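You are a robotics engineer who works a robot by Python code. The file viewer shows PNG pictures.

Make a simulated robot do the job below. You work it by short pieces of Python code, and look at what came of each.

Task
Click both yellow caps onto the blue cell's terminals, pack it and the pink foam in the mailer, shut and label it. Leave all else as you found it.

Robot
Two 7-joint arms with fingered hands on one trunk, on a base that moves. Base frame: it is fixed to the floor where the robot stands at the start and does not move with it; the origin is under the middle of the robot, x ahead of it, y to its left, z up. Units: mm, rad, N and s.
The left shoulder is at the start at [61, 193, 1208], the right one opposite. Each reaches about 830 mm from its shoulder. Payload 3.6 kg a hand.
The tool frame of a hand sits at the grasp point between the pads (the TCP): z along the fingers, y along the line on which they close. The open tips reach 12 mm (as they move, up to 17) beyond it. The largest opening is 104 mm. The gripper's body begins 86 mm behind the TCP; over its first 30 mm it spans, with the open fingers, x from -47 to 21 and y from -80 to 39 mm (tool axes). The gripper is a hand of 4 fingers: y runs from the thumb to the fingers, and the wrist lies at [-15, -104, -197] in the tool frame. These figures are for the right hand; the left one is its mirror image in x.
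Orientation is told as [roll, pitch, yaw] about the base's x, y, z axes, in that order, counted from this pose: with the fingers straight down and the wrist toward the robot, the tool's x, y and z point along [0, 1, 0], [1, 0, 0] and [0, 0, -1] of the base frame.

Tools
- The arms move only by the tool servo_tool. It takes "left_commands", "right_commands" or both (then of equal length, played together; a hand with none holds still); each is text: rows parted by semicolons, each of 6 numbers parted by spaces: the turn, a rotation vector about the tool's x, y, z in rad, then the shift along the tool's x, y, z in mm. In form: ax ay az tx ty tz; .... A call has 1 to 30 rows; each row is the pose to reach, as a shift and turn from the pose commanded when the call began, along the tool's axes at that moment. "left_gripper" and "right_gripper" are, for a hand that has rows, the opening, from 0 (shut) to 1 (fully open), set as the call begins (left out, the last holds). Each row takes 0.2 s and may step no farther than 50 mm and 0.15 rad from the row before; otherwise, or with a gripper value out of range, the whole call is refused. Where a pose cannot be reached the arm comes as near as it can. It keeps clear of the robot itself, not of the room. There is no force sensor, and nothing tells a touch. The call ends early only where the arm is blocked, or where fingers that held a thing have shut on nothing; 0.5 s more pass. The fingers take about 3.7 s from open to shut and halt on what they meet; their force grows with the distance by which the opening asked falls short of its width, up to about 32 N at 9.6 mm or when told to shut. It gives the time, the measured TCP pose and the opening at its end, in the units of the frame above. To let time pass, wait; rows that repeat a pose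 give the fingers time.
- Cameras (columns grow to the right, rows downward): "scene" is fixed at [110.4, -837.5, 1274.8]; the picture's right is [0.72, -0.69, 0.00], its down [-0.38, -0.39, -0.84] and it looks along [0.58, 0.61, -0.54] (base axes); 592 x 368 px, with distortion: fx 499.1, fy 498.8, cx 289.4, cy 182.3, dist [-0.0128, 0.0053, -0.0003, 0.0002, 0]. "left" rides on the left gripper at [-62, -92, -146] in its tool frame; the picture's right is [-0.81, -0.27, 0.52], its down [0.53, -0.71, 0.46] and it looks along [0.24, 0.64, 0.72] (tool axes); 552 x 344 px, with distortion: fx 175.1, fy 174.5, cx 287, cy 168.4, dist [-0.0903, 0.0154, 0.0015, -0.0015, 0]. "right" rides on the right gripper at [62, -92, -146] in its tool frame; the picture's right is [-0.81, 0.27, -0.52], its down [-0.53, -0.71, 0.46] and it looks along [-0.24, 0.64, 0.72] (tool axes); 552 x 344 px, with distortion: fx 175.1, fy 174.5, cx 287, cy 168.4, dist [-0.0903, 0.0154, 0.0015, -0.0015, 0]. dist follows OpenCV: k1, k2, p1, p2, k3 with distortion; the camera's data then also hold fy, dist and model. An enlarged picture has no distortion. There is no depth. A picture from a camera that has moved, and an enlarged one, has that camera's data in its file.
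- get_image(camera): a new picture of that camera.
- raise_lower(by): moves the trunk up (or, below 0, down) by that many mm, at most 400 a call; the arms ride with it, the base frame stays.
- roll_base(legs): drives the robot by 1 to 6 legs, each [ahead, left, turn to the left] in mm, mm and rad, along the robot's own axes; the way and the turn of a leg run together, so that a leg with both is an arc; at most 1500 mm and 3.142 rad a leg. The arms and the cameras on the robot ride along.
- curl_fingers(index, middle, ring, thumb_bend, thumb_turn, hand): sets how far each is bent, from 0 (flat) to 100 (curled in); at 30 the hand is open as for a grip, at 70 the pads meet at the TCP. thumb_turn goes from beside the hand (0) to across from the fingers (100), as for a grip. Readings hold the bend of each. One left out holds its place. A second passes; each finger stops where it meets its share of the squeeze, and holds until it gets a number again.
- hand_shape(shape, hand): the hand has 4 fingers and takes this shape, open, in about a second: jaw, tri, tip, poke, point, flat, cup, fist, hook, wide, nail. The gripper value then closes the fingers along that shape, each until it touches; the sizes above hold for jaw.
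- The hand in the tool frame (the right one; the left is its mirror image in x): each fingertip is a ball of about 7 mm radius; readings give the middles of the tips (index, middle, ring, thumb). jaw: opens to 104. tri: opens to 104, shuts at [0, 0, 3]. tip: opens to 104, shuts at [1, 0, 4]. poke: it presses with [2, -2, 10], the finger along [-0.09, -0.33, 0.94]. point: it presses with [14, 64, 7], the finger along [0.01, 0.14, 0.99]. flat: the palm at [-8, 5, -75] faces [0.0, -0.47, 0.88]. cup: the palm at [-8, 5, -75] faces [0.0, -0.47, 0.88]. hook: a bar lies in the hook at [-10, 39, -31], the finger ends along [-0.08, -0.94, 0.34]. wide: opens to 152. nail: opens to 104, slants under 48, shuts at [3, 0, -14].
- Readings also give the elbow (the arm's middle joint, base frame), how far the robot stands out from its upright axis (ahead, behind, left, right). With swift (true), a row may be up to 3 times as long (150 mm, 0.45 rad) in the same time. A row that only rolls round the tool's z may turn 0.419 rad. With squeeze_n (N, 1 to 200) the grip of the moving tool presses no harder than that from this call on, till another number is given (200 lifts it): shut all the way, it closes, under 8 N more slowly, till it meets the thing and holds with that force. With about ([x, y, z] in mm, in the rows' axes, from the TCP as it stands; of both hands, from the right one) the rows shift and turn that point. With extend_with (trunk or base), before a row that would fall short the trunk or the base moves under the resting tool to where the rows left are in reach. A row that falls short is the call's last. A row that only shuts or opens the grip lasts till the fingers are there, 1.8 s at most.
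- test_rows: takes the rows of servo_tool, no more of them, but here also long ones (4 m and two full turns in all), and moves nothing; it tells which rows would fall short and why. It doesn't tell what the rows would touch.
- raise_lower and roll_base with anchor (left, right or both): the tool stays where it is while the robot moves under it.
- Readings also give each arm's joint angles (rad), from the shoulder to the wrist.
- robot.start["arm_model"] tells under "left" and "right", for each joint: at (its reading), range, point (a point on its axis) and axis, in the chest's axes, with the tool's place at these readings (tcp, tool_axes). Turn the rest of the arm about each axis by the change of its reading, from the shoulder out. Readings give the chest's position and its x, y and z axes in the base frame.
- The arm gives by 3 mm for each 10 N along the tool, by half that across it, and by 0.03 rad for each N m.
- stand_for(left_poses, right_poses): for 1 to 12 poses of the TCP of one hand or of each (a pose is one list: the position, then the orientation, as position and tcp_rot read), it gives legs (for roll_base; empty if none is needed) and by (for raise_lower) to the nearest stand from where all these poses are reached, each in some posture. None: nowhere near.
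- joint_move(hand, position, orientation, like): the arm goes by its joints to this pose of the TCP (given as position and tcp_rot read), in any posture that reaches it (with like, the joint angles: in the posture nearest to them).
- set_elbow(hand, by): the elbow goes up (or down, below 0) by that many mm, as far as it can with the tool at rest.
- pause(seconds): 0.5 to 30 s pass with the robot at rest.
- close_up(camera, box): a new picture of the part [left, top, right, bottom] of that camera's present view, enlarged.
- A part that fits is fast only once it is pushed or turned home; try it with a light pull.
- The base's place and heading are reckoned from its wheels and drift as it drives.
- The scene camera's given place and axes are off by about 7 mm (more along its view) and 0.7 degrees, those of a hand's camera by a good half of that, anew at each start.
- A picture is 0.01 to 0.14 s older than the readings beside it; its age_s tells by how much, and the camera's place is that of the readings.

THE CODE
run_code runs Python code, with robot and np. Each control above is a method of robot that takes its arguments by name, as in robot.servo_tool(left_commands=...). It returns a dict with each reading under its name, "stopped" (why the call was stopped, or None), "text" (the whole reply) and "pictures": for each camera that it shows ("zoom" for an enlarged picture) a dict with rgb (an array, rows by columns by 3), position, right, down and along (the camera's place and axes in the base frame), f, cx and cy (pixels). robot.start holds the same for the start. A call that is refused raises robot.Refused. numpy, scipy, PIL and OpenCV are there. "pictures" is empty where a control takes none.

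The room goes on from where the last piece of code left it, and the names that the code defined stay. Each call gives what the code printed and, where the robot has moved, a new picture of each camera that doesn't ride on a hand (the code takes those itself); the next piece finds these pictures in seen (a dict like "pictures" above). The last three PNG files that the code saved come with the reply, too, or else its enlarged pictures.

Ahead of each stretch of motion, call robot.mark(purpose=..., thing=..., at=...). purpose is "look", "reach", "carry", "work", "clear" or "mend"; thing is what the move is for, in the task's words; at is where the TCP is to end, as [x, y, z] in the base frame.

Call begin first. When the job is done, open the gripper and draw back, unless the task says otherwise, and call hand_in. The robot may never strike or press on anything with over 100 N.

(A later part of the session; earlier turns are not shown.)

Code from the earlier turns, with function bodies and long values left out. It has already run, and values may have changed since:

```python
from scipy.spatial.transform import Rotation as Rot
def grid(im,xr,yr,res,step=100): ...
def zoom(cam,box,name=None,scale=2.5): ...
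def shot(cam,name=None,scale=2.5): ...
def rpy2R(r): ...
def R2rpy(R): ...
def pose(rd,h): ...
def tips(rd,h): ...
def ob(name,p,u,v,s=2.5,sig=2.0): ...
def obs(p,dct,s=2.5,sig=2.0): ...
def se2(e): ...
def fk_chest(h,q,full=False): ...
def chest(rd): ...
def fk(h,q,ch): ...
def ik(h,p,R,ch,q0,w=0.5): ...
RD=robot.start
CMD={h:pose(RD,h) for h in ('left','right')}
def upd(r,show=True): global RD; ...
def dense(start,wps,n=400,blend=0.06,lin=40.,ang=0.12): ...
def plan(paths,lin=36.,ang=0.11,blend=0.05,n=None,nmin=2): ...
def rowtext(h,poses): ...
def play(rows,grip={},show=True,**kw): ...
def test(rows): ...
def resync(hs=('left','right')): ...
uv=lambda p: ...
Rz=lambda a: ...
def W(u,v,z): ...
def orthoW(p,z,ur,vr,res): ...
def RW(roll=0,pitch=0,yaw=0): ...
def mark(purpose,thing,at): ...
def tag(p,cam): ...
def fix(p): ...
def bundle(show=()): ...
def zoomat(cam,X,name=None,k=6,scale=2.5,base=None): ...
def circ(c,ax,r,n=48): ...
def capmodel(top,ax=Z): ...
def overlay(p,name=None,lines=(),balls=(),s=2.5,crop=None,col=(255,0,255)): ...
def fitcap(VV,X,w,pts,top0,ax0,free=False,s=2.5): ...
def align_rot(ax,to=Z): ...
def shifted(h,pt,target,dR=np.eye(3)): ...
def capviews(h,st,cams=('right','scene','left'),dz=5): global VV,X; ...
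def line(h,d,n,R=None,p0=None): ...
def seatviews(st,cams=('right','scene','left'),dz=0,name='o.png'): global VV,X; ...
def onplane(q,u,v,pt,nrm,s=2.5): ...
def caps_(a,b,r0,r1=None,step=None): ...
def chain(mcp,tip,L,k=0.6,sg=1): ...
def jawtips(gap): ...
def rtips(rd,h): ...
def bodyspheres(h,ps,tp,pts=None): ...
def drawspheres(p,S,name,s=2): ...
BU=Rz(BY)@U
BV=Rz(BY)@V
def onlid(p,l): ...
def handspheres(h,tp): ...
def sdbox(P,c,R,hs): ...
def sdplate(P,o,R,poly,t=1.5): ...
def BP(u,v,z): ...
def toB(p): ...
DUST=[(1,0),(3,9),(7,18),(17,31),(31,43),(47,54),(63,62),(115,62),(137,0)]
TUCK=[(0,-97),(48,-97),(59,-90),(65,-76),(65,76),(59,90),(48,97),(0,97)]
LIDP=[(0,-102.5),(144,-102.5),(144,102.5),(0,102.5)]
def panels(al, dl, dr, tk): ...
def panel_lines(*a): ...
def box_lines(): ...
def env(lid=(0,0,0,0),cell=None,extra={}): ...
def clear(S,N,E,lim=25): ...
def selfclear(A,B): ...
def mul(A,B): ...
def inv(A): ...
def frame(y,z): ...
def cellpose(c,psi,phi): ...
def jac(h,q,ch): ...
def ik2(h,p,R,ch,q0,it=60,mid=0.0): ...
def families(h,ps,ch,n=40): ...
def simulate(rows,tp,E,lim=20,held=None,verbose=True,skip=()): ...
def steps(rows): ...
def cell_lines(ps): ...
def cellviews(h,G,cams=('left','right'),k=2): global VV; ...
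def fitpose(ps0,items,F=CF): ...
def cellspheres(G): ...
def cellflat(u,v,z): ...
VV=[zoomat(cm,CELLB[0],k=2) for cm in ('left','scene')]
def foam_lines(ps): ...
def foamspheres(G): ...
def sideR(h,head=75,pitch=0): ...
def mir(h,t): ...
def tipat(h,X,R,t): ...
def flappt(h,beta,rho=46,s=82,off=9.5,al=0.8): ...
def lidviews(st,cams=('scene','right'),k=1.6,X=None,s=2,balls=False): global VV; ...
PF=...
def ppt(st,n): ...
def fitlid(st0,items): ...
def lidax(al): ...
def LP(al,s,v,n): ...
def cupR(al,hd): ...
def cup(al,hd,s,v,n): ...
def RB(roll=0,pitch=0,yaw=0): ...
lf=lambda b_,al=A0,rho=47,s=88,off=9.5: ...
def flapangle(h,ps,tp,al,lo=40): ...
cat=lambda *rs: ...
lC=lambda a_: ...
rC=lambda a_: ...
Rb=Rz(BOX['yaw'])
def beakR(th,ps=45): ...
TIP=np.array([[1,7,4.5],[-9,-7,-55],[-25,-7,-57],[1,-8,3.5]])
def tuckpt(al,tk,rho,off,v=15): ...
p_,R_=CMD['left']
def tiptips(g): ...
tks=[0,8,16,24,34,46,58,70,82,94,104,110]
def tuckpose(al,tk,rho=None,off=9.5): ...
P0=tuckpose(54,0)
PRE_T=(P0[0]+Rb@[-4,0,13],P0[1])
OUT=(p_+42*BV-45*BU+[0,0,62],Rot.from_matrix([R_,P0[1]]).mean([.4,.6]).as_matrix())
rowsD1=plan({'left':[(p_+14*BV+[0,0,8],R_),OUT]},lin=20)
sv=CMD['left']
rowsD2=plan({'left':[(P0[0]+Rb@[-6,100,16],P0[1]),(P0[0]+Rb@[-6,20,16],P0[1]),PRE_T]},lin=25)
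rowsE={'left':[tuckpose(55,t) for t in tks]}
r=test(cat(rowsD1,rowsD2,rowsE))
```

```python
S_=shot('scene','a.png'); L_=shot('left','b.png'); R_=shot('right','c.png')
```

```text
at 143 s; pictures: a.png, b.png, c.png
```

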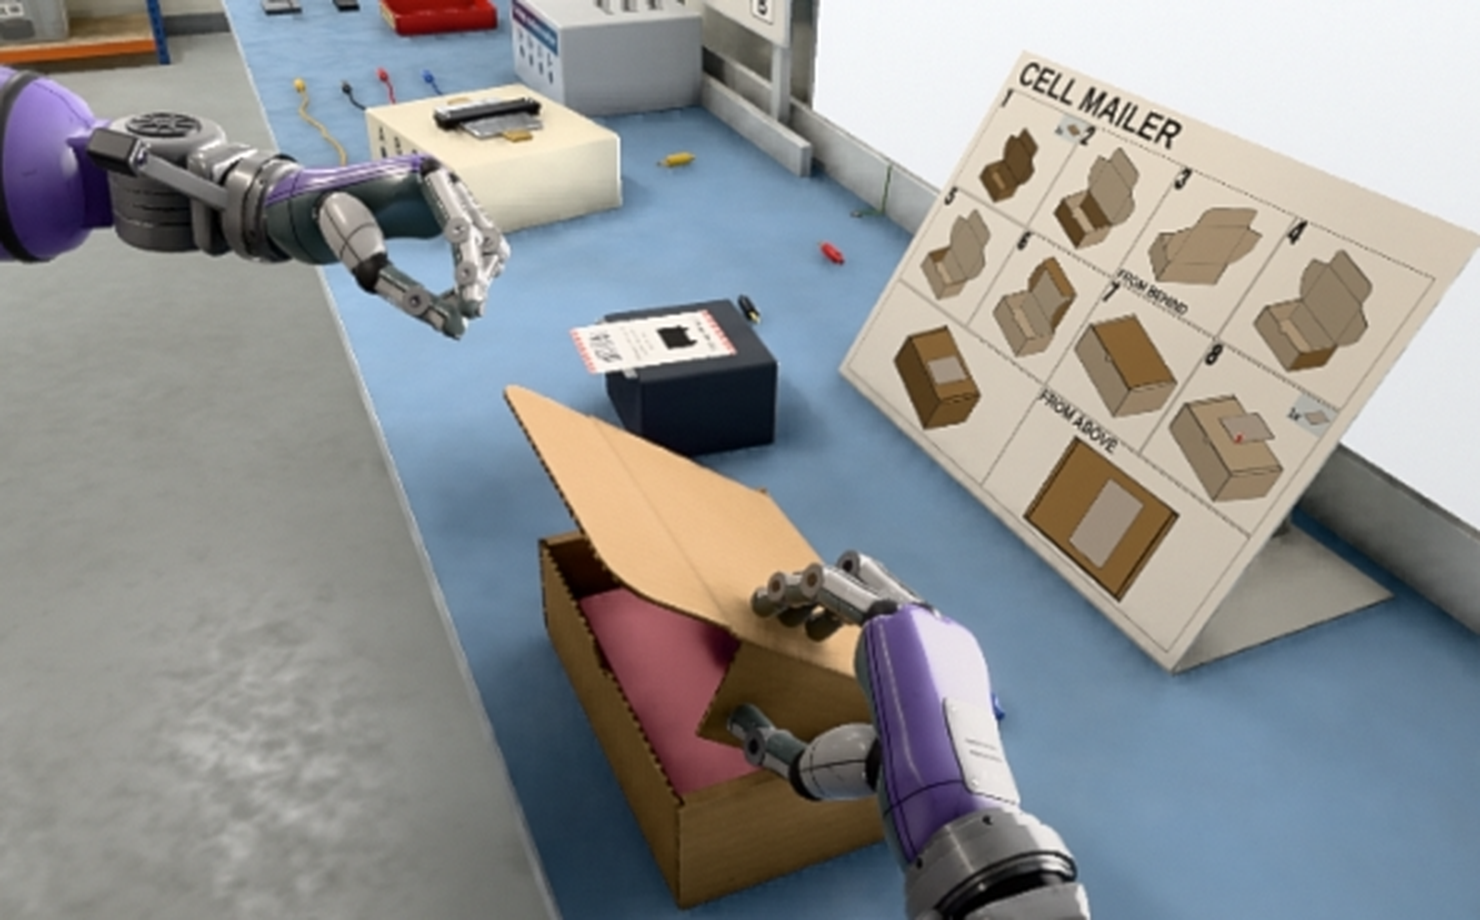

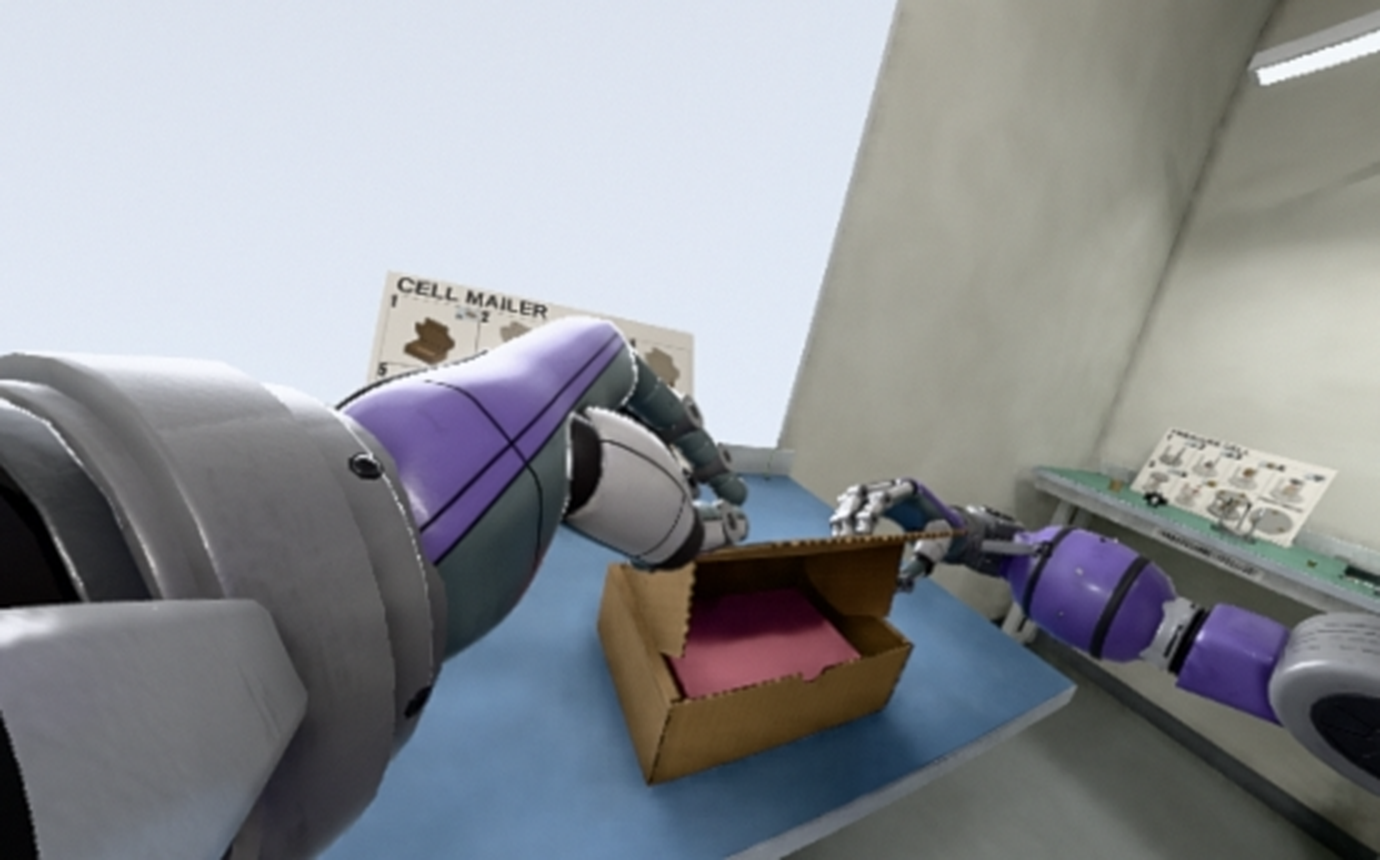

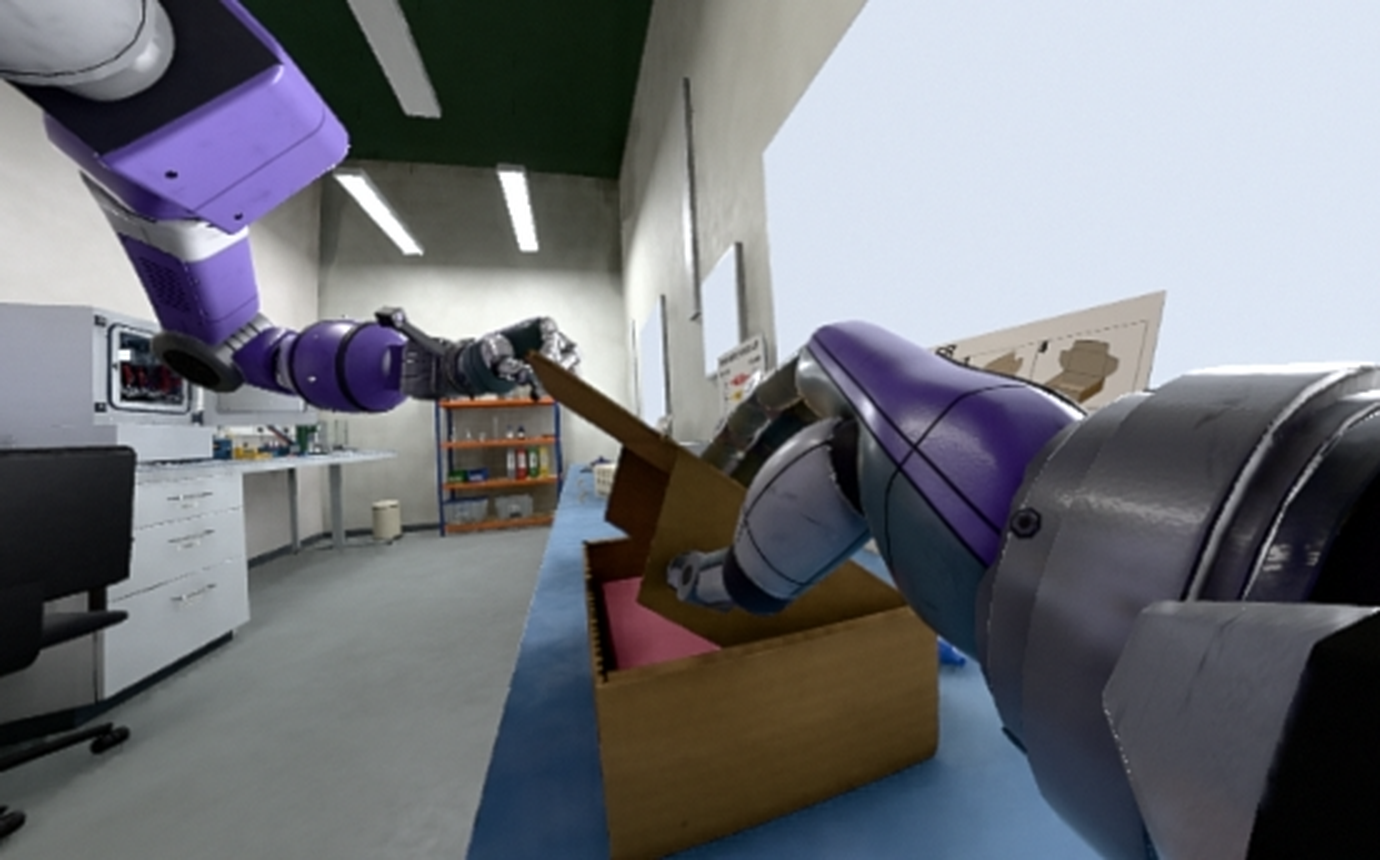

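```python
TIP=rtips(RD,'left')
def flapd(rho,off): # 2D distance of a point to the flap section
    return np.hypot(max(rho-65,0),max(abs(off)-1.5,0))
def tuckR(tk): return beakR(np.interp(tk,[0,30,110],[62,45,30]),np.interp(tk,[0,40,110],[58,50,35]))
def nest(al,tk,R,r=7.3):
    o,F,_=panels(al,0,0,tk)['tuck']; a=np.radians(al+tk); n=Rb@[np.cos(a),0,np.sin(a)]
    d=R@(mir('left',TIP[3])-mir('left',TIP[0])); dr,do=d@F[:,0],d@n
    # walk index ball round the end and up the outer face till the thumb touches
    C=[(65+r*np.cos(t),1.5+r*np.sin(t)) for t in np.linspace(0,np.pi/2,60)]+[(65-s,1.5+r) for s in np.linspace(0,40,200)]
    for rho,off in C:
        if flapd(rho+dr,off+do)<r: break
    return round(rho,1),round(off,1),round(dr,1),round(do,1)
for tk in [0,8,16,24,34,46,58,70,82,94,104,110]: print(tk,nest(54.5,tk,tuckR(tk)))
lidviews((54,85,103,0),('scene','right','left'),k=2.2,X=BP(-60,0,160))
```

```text
0 (np.float64(69.0), np.float64(7.6), np.float64(2.2), np.float64(-12.7))
8 (np.float64(68.5), np.float64(7.9), np.float64(3.0), np.float64(-12.5))
16 (np.float64(68.0), np.float64(8.1), np.float64(3.8), np.float64(-12.3))
24 (np.float64(67.3), np.float64(8.4), np.float64(4.5), np.float64(-12.0))
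34 (np.float64(66.4), np.float64(8.7), np.float64(5.8), np.float64(-11.4))
46 (np.float64(64.6), 8.8, np.float64(7.7), np.float64(-10.2))
58 (np.float64(62.8), 8.8, np.float64(9.3), np.float64(-8.6))
70 (np.float64(61.4), 8.8, np.float64(10.7), np.float64(-6.8))
82 (np.float64(60.0), 8.8, np.float64(11.7), np.float64(-4.8))
94 (np.float64(58.2), 8.8, np.float64(12.4), np.float64(-2.6))
104 (np.float64(55.6), 8.8, np.float64(12.6), np.float64(-0.8))
110 (np.float64(25.0), 8.8, np.float64(12.6), np.float64(0.4))
at 143 s; pictures: z0.png, z1.png, z2.png
```

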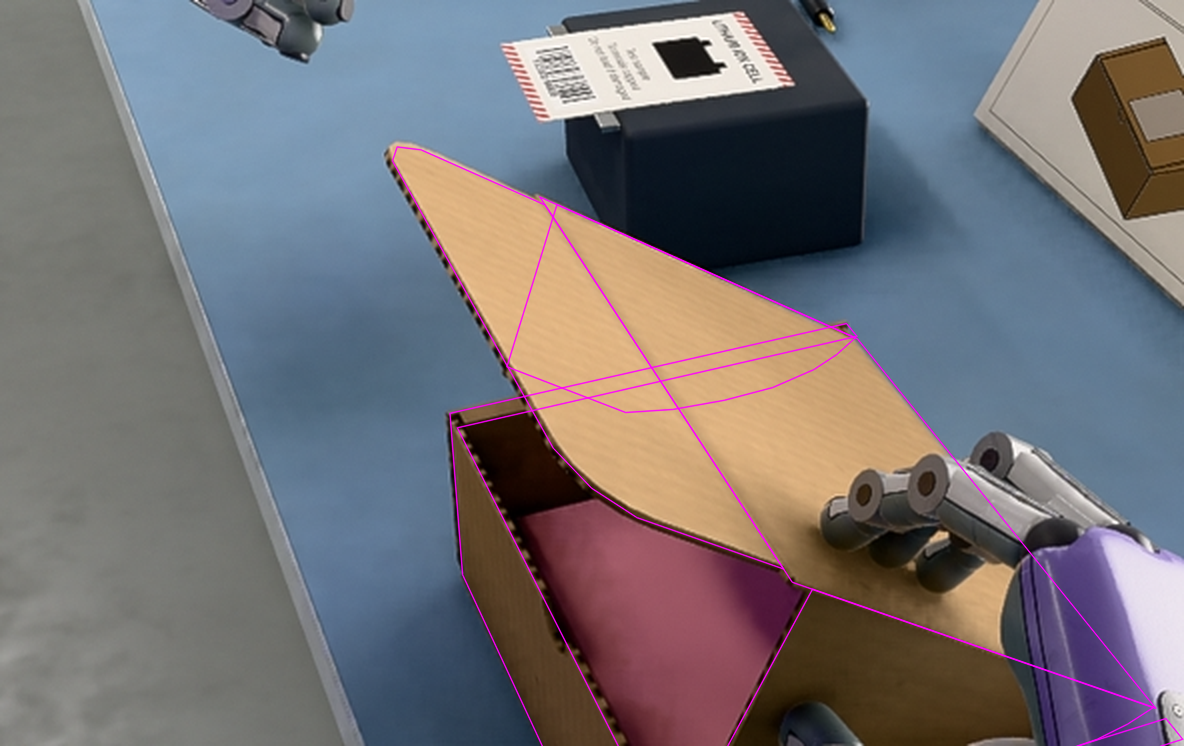

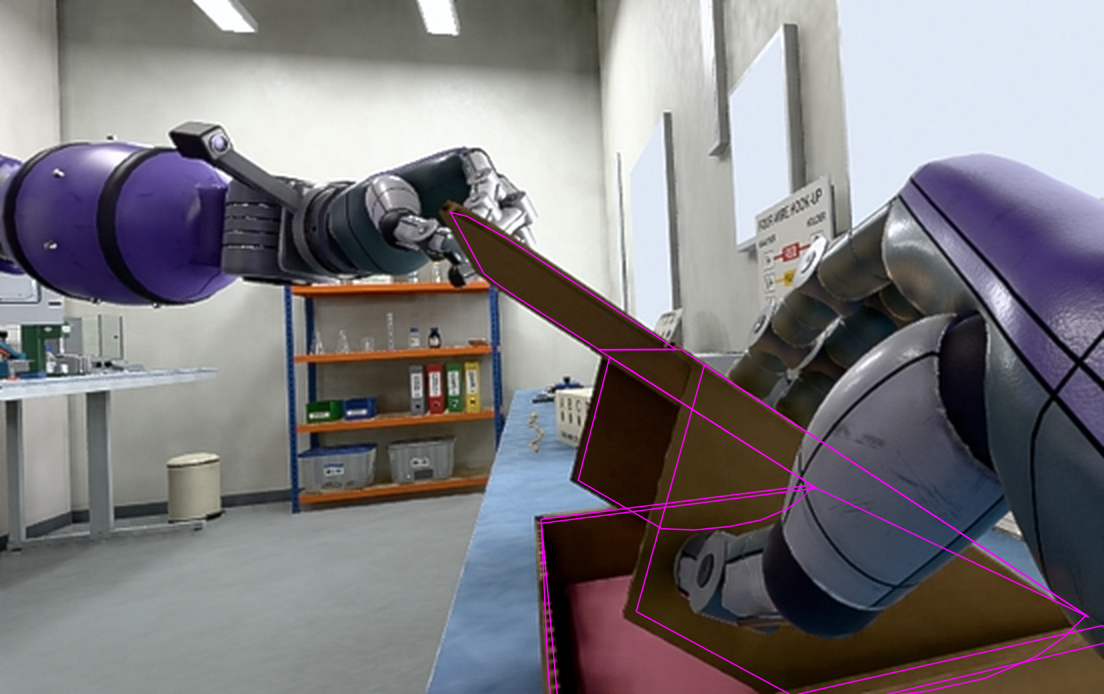

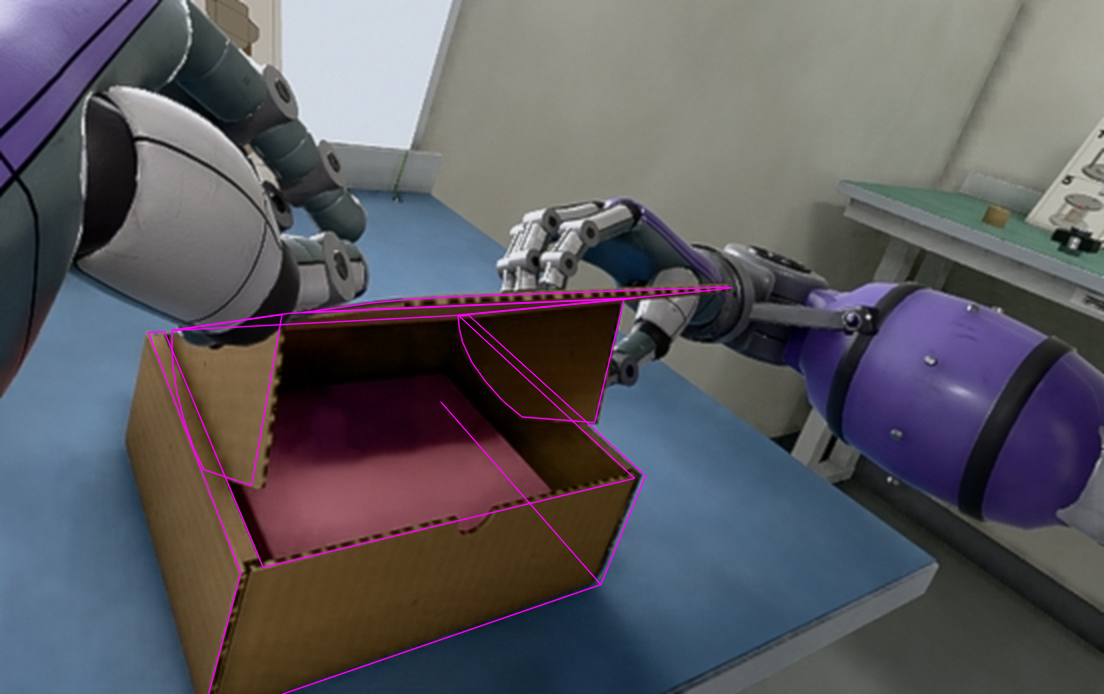

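```python
def tuckpose(al,tk,rho=None,off=None,v=30,R=None):
    K=[0,8,16,24,34,46,58,70,82,94,104,110]
    rho=np.interp(tk,K,[68.5,67.5,67,66.3,65.4,63.6,62,60.5,59,57.4,55,52]) if rho is None else rho
    off=np.interp(tk,[0,46],[7.6,8.8]) if off is None else off
    return tipat('left',tuckpt(al,tk,rho,off,v=v),tuckR(tk) if R is None else R,TIP[0])
AL=54.3
PRE_T=tuckpose(AL,0,rho=75,off=14,v=36)
way=[PRE_T]+[tuckpose(AL,t) for t in [0,8,16,24,34,46,58,70,82,94,104,110]]
rows=plan({'left':way},lin=14,ang=0.08,blend=0.02)
simulate(rows,{'left':TIP},{k:f for k,f in env((AL,85,103,0)).items() if k!='tuck'},25); steps(rows); test(rows)
rows1=plan({'left':[PRE_T]},lin=30)
simulate(rows1,{'left':TIP},env((AL,85,103,0)),15)
for t in [0,16,34,58,82,110]:
    S,N=bodyspheres('left',tuckpose(AL,t),TIP); print(t,clear(S,N,env((AL,85,103,t)),12))
```

```text
rows 22 ik 0.1 self (107.9, 'indexD', 'indexD', 21) {'left': array([-0.11, -0.11,  0.16,  1.95,  2.05, -0.75, -1.76])}
[(15.5, 'l:front/ringD', 21), (16.0, 'l:front/thumbD', 21), (16.9, 'l:front/thumbP', 21), (19.6, 'l:lid/middleP', 21), (20.1, 'l:lid/middleM', 21), (21.2, 'l:lid/ringP', 21), (21.3, 'l:dustL/ringP', 21), (21.7, 'l:lid/ringM', 21), (21.8, 'l:dustL/ringM', 21), (22.4, 'l:front/middleD', 21)]
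left max step 13.8 0.079
every row is in reach
left fingertips at the last pose, as now bent (base frame): [[444.0, -408.0, 871.0], [442.0, -381.0, 862.0], [448.0, -365.0, 855.0], [442.0, -403.0, 858.0]]
rows 4 ik 0.1 self (138.6, 'indexD', 'indexD', 3) {'left': array([-0.11,  1.01, -0.18,  2.4 ,  2.19,  0.03, -0.66])}
[(-8.3, 'l:tuck/ringD', 3), (-3.5, 'l:tuck/ringM', 3), (1.8, 'l:tuck/thumbD', 3), (3.3, 'l:tuck/middleD', 3), (7.7, 'l:tuck/middleM', 3), (8.4, 'l:tuck/indexD', 3)]
0 [(-9.9, 'tuck/ringM'), (-9.4, 'tuck/ringD'), (-5.4, 'tuck/middleD'), (-3.1, 'tuck/thumbD'), (-0.4, 'tuck/indexD'), (0.4, 'tuck/middleM'), (10.7, 'tuck/indexM')]
16 [(-9.8, 'tuck/ringM'), (-9.3, 'tuck/ringD'), (-4.6, 'tuck/middleD'), (-3.6, 'tuck/thumbD'), (-0.5, 'tuck/indexD'), (1.0, 'tuck/middleM'), (11.1, 'tuck/indexM')]
34 [(-9.1, 'tuck/ringM'), (-8.6, 'tuck/ringD'), (-3.9, 'tuck/thumbD'), (-3.2, 'tuck/middleD'), (-0.3, 'tuck/indexD'), (1.9, 'tuck/middleM'), (11.8, 'tuck/indexM')]
58 [(-8.2, 'tuck/ringD'), (-7.4, 'tuck/ringM'), (-4.6, 'tuck/thumbD'), (-0.7, 'tuck/middleD'), (-0.0, 'tuck/indexD'), (2.8, 'tuck/middleM'), (11.2, 'tuck/ringP')]
82 [(-4.1, 'tuck/thumbD'), (-4.0, 'tuck/ringM'), (-3.7, 'tuck/ringD'), (0.0, 'tuck/indexD'), (2.9, 'tuck/middleD'), (3.7, 'tuck/middleM'), (9.2, 'tuck/ringP'), (11.0, 'tuck/indexM')]
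110 [(-1.8, 'tuck/thumbD'), (-0.0, 'tuck/indexD'), (0.7, 'tuck/ringM'), (1.2, 'tuck/ringD'), (4.2, 'tuck/middleM'), (4.7, 'tuck/middleD'), (5.6, 'tuck/ringP'), (7.8, 'tuck/indexM'), (11.3, 'tuck/middleP')]
at 143 s; pictures: scene
```

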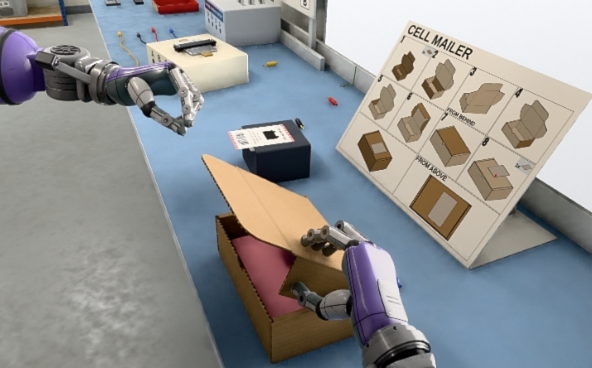

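```python
for nm,(m_,r_) in dict(open30=([-11,59,4],[-28,60,0]),wide=([-11,85,-13],[-28,85,-17]),flat=([-11,105,-35],[-28,103,-38]),fist=([-9,-12,-52],[-25,-12,-55])).items():
    T_=TIP.copy(); T_[1]=m_; T_[2]=r_; print(nm)
    for t in [0,34,58,82,110]:
        S,N=bodyspheres('left',tuckpose(AL,t),T_); print(' ',t,[c for c in clear(S,N,env((AL,85,103,t)),12) if 'index' not in c[1] and 'thumb' not in c[1]][:5])
```

```text
open30
  0 []
  34 []
  58 [(6.1, 'tuck/ringD'), (6.4, 'lid/ringD')]
  82 [(-8.7, 'tuck/ringD'), (-6.5, 'lid/ringD'), (-3.7, 'tuck/middleD'), (-2.2, 'lid/middleD'), (-0.3, 'tuck/ringM')]
  110 [(-9.5, 'tuck/ringM'), (-9.4, 'lid/ringM'), (-8.5, 'lid/ringD'), (-7.8, 'lid/middleM'), (-7.8, 'tuck/middleM')]
wide
  0 []
  34 []
  58 []
  82 []
  110 [(9.9, 'lid/ringM'), (9.9, 'tuck/ringM')]
flat
  0 []
  34 []
  58 []
  82 []
  110 []
fist
  0 [(-6.2, 'tuck/ringM'), (-4.1, 'tuck/ringD'), (4.3, 'tuck/middleM'), (5.5, 'tuck/middleD'), (11.8, 'tuck/ringP')]
  34 [(-0.9, 'tuck/ringM'), (0.3, 'tuck/ringD'), (8.6, 'tuck/middleM'), (9.6, 'tuck/middleD'), (11.9, 'tuck/ringP')]
  58 [(3.4, 'tuck/ringM'), (4.4, 'tuck/ringD'), (10.7, 'tuck/ringP')]
  82 [(8.8, 'tuck/ringM'), (9.2, 'tuck/ringP'), (9.8, 'tuck/ringD')]
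  110 [(6.4, 'tuck/ringP'), (6.9, 'tuck/ringM')]
at 143 s; pictures: none, as the robot has not moved
```

```python
mark('reach','mailer lid (tuck flap)',tuckpose(AL,0)[0])
r=robot.curl_fingers(middle=5,ring=5,hand='left'); upd(r,False)
print(RD['left_bend'],RD['left_fingertips'],RD['clock'])
TIP=rtips(RD,'left')
for tk in [0,16,34,58,82,104]: print(tk,nest(54.5,tk,tuckR(tk)))
PRE_T=tuckpose(AL,0,rho=75,off=14,v=36)
rows1=plan({'left':[PRE_T]},lin=30)
simulate(rows1,{'left':TIP},env((AL,85,103,0)),15)
for t in [0,16,34,58,82,110]:
    S,N=bodyspheres('left',tuckpose(AL,t),TIP); print(t,clear(S,N,env((AL,85,103,t)),15))
zoomat('scene',pose(RD,'left')[0],'a.png',k=4)
```

```text
[71.0, 73.0, 75.0, 71.0, 100.0] [[-5.2, 5.3, 2.6], [9.9, 5.6, -3.9], [25.4, -2.4, -10.5], [-0.3, -6.2, 3.9]] 143.9
0 (np.float64(70.1), np.float64(6.7), np.float64(0.8), np.float64(-12.5))
16 (np.float64(69.0), np.float64(7.6), np.float64(2.4), np.float64(-12.2))
34 (np.float64(67.7), np.float64(8.3), np.float64(4.4), np.float64(-11.6))
58 (np.float64(64.0), 8.8, np.float64(8.1), np.float64(-9.3))
82 (np.float64(61.2), 8.8, np.float64(10.8), np.float64(-5.8))
104 (np.float64(58.0), 8.8, np.float64(12.0), np.float64(-2.0))
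rows 4 ik 0.1 self (137.6, 'thumbD', 'indexD', 3) {'left': array([-0.11,  1.01, -0.18,  2.4 ,  2.19,  0.03, -0.66])}
[(-8.5, 'l:tuck/ringD', 2), (0.5, 'l:tuck/thumbD', 3), (1.4, 'l:tuck/middleD', 3), (4.7, 'l:tuck/ringM', 3), (8.4, 'l:tuck/indexD', 3)]
0 [(-7.8, 'tuck/ringD'), (-5.1, 'tuck/middleD'), (-4.2, 'tuck/thumbD'), (-1.7, 'tuck/ringM'), (-0.4, 'tuck/indexD'), (10.1, 'tuck/middleM'), (10.7, 'tuck/indexM'), (12.7, 'tuck/thumbP')]
16 [(-7.9, 'tuck/ringD'), (-5.2, 'tuck/middleD'), (-4.6, 'tuck/thumbD'), (-2.5, 'tuck/ringM'), (-0.5, 'tuck/indexD'), (9.5, 'tuck/middleM'), (11.1, 'tuck/indexM'), (12.7, 'tuck/thumbP')]
34 [(-8.4, 'tuck/ringD'), (-5.3, 'tuck/middleD'), (-4.9, 'tuck/thumbD'), (-3.4, 'tuck/ringM'), (-0.3, 'tuck/indexD'), (8.6, 'tuck/middleM'), (11.8, 'tuck/indexM'), (13.0, 'tuck/thumbP')]
58 [(-9.0, 'tuck/ringD'), (-5.7, 'tuck/thumbD'), (-5.5, 'tuck/middleD'), (-5.4, 'tuck/ringM'), (-0.0, 'tuck/indexD'), (5.4, 'tuck/middleM'), (12.2, 'tuck/indexM'), (13.4, 'tuck/thumbP'), (14.2, 'tuck/ringP')]
82 [(-9.0, 'tuck/ringD'), (-6.1, 'tuck/ringM'), (-5.5, 'tuck/thumbD'), (-4.9, 'tuck/middleD'), (0.0, 'tuck/indexD'), (1.8, 'tuck/middleM'), (10.5, 'tuck/ringP'), (11.0, 'tuck/indexM')]
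110 [(-5.8, 'tuck/ringM'), (-5.3, 'tuck/ringD'), (-3.3, 'tuck/middleD'), (-3.1, 'tuck/thumbD'), (-2.7, 'tuck/middleM'), (-0.0, 'tuck/indexD'), (4.8, 'tuck/ringP'), (7.8, 'tuck/indexM'), (10.6, 'tuck/middleP')]
at 144 s; pictures: scene, a.png
```

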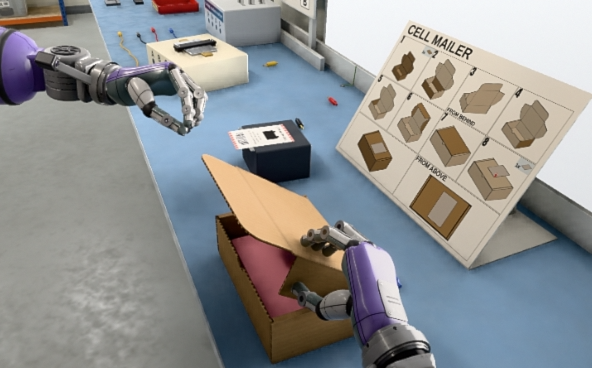

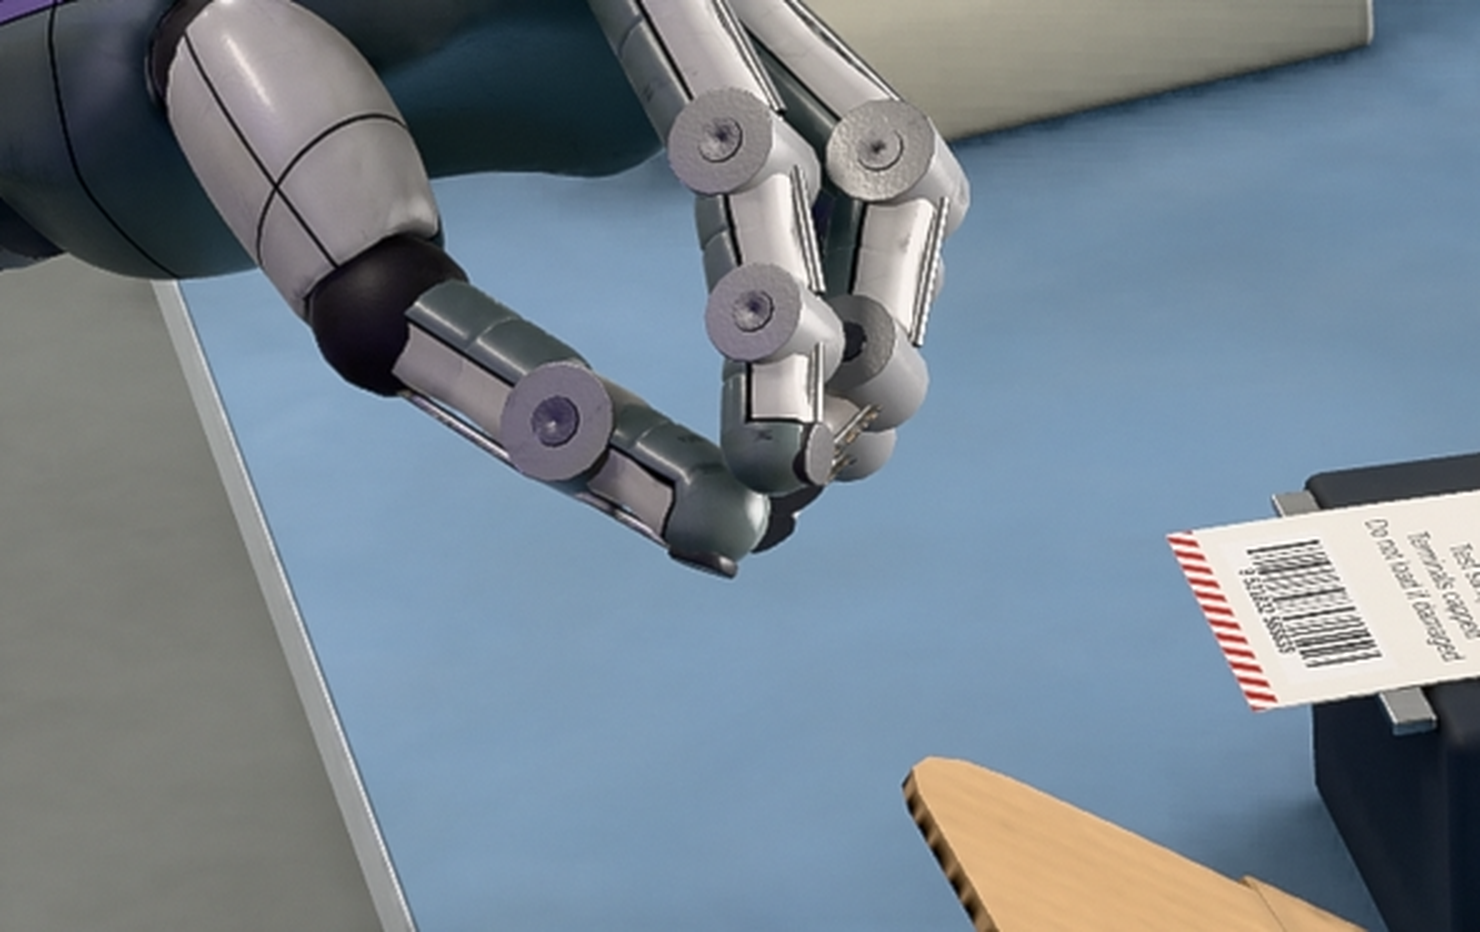

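```python
PRE_T=tuckpose(AL,0,rho=82,off=21,v=36)
rows1=plan({'left':[PRE_T]},n=6)
simulate(rows1,{'left':TIP},env((AL,85,103,0)),15)
play(rows1)
print(RD['left_bend'],RD['left_fingertips'])
lidviews((54,85,103,0),('scene','right'),k=3,X=BP(-90,30,190))
```

```text
rows 6 ik 0.1 self (142.4, 'thumbD', 'indexD', 5) {'left': array([-0.12,  1.06, -0.17,  2.43,  2.15,  0.07, -0.59])}
[(-2.2, 'l:tuck/ringD', 5), (9.7, 'l:tuck/thumbD', 5), (10.3, 'l:tuck/middleD', 5), (11.7, 'l:tuck/ringM', 4)]
left [ 415.4 -382.6  977.5] [-1.013 -0.487 -0.388] gap 0.0 err [-0.5  0.8  0.2] [0.    0.002 0.004] q [-0.11  1.05 -0.18  2.43  2.3   0.07 -0.73]
right [ 436.8 -536.   888. ] [ 0.951 -0.788  0.402] gap 39.7 err [-1.4  0.6  2.5] [-0.     0.001  0.006] q [ 0.7   0.26 -0.15  1.28  1.96 -1.46 -1.01]
t 145.6 chest [91.5, -350.0, 1218.1]
[71.0, 46.0, 54.0, 71.0, 100.0] [[-5.2, 5.3, 2.6], [9.5, 37.1, 7.1], [26.4, 26.9, 1.6], [0.3, -7.1, 3.1]]
at 146 s; pictures: scene, z0.png, z1.png
```

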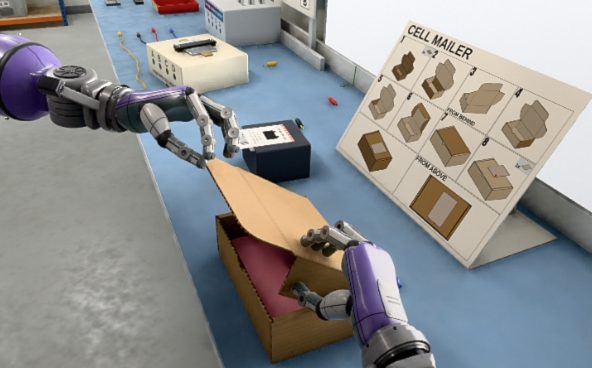

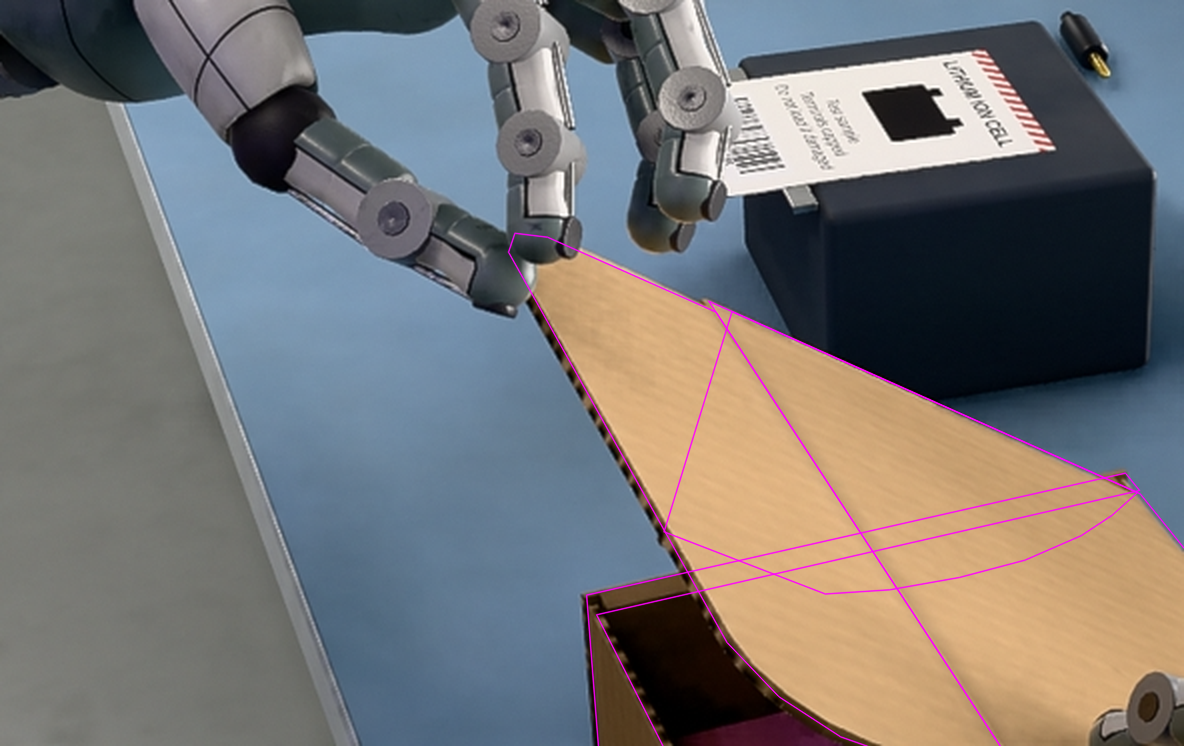

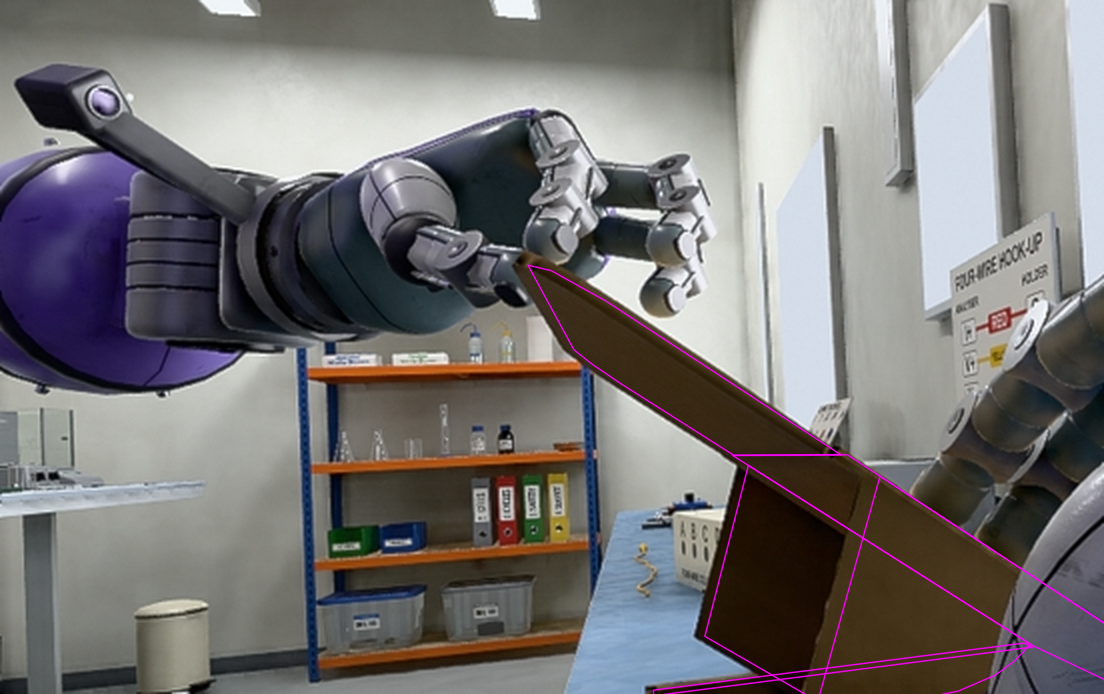

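```python
TIP=rtips(RD,'left')
KS=[0,8,16,24,34,46,58,70,82,94,104,110]
NS=np.array([nest(AL,tk,tuckR(tk))[:2] for tk in KS]); NS[-1,0]=52; NS[-2,0]=55; NS[:-2,0]-=np.interp(KS[:-2],[0,16,94],[0,0.5,1.5]); print(NS.T)
def tuckpose(al,tk,rho=None,off=None,v=30,R=None):
    rho=np.interp(tk,KS,NS[:,0]) if rho is None else rho
    off=np.interp(tk,KS,NS[:,1]) if off is None else off
    return tipat('left',tuckpt(al,tk,rho,off,v=v),tuckR(tk) if R is None else R,TIP[0])
way=[tuckpose(AL,0,rho=75,off=10,v=31)]+[tuckpose(AL,t) for t in [0,8,16,24,34,46]]
rows=plan({'left':way},lin=9,ang=0.06,blend=0.02); steps(rows); print(len(rows['left']))
mark('work','mailer lid (tuck flap)',way[-1][0])
play(rows)
print(RD['left_bend'],RD['left_fingertips'])
lidviews((54,85,103,46),('scene','right'),k=3,X=BP(-70,10,150))
```

```text
[[69.5   68.75  68.    67.197 66.169 64.115 62.162 60.608 59.054 57.1   55.    52.   ]
 [ 7.2    7.6    7.9    8.2    8.5    8.8    8.8    8.8    8.8    8.8    8.8    8.8  ]]
left max step 8.1 0.058
12
left [ 404.7 -383.6  910.5] [-0.858 -0.84  -0.391] gap 0.0 err [-0.8  1.5  1.2] [-0.006 -0.    -0.005] q [-0.24  0.32  0.01  2.19  2.16 -0.49 -1.36]
right [ 436.7 -537.5  885.5] [ 0.949 -0.789  0.401] gap 40.4 err [-1.5 -0.9  0. ] [-0.001 -0.001  0.003] q [ 0.7   0.26 -0.15  1.28  1.96 -1.46 -1.02]
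t 148.5 chest [91.2, -349.9, 1217.8]
[68.0, 10.0, 13.0, 73.0, 100.0] [[-5.8, 8.3, 4.0], [9.5, 92.5, -9.4], [31.6, 83.7, -12.1], [-2.4, -5.0, 2.6]]
at 149 s; pictures: scene, z0.png, z1.png
```

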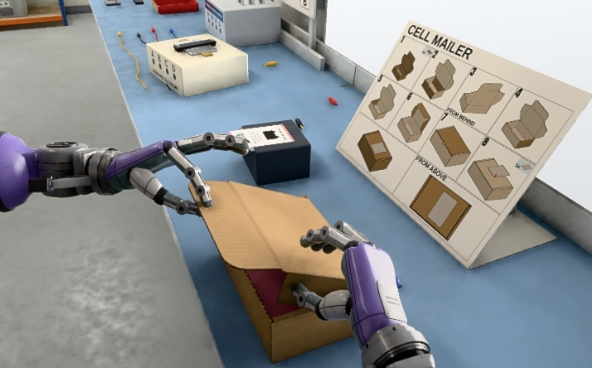

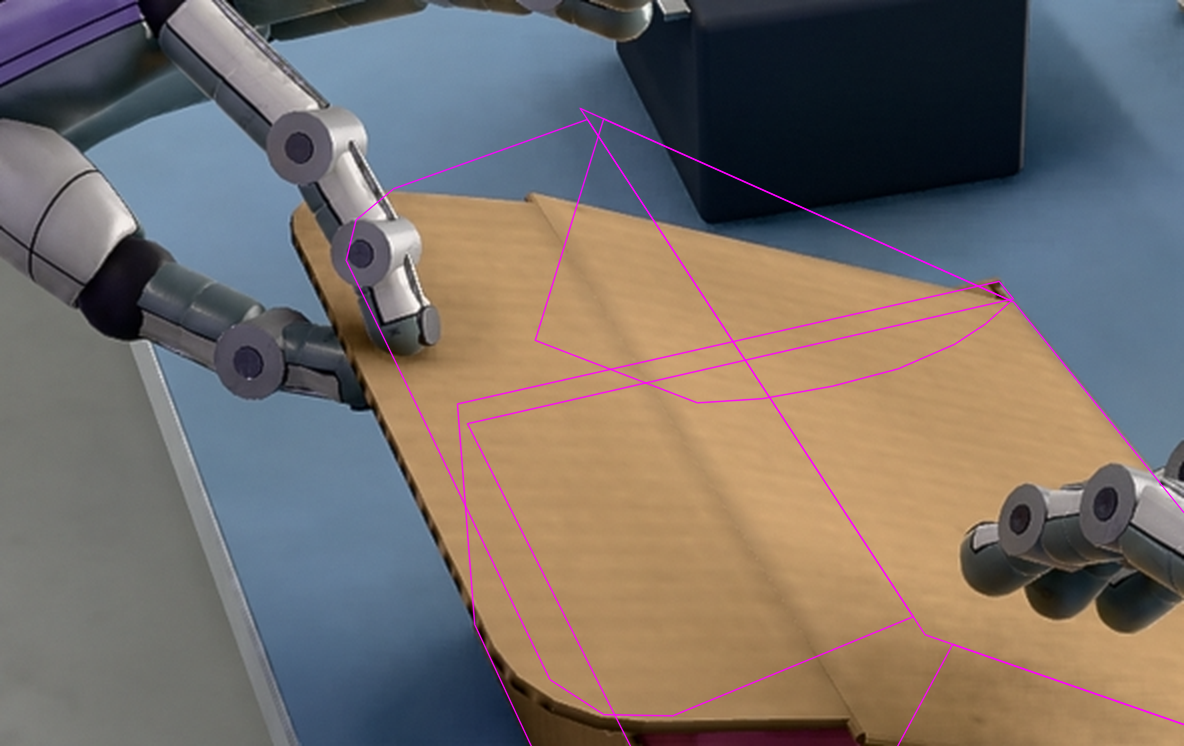

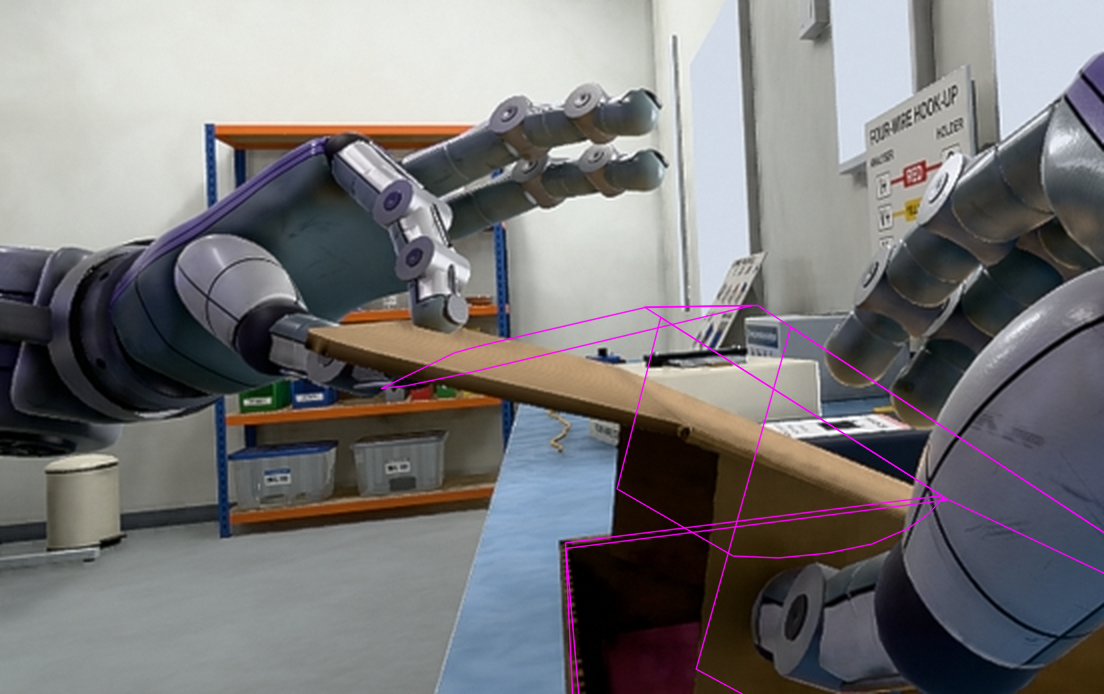

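```python
print(PF)
st=fitlid(np.array([66,85,100,10.]),[(VV[0],2,{k:v for k,v in zip([n for n in PF if PF[n]==('lid',144,102.5)]+[n for n in PF if PF[n]==('lid',144,-102.5)],[(531,197),(861,738)])}|{'tip1':(305,270),'tip2':(450,572)})])
print([toB(t).round(1) for t in tips(RD,'left')],[toB(t).round(1) for t in tips(RD,'right')])
lidviews(st,('scene','right','left'),k=2,X=BP(-40,0,110))
```

```text
{'lidTR': ('lid', 144, -102.5), 'lidTL': ('lid', 144, 102.5), 'dR': ('dustR', 115, 62), 'dR2': ('dustR', 63, 62), 'dR0': ('dustR', 137, 0), 'dL': ('dustL', 115, 62), 'dL2': ('dustL', 63, 62), 'dL0': ('dustL', 137, 0), 's1': ('lid', 46.6, 61.7), 's2': ('lid', 55.2, 36.5), 's3': ('lid', 66.5, -10.2), 's4': ('lid', 121.3, -43.1), 's5': ('lid', 116, -50.9), 's6': ('lid', 110.3, -89.6)}
lid,dustL,dustR,tuck [ 64.   85.  100.    9.6] max res 0.4
[array([-107.1,   29.7,  157.9]), array([-48.8,  49.9, 218.7]), array([-43.6,  66.4, 202.2]), array([-114.8,   33. ,  146.9])] [array([-15.7, -76.8, 146.6]), array([ -1.6, -77.1, 135.1]), array([ 13. , -79.4, 130.1]), array([ -37.4, -105.6,  104.5])]
at 149 s; pictures: z0.png, z1.png, z2.png
```

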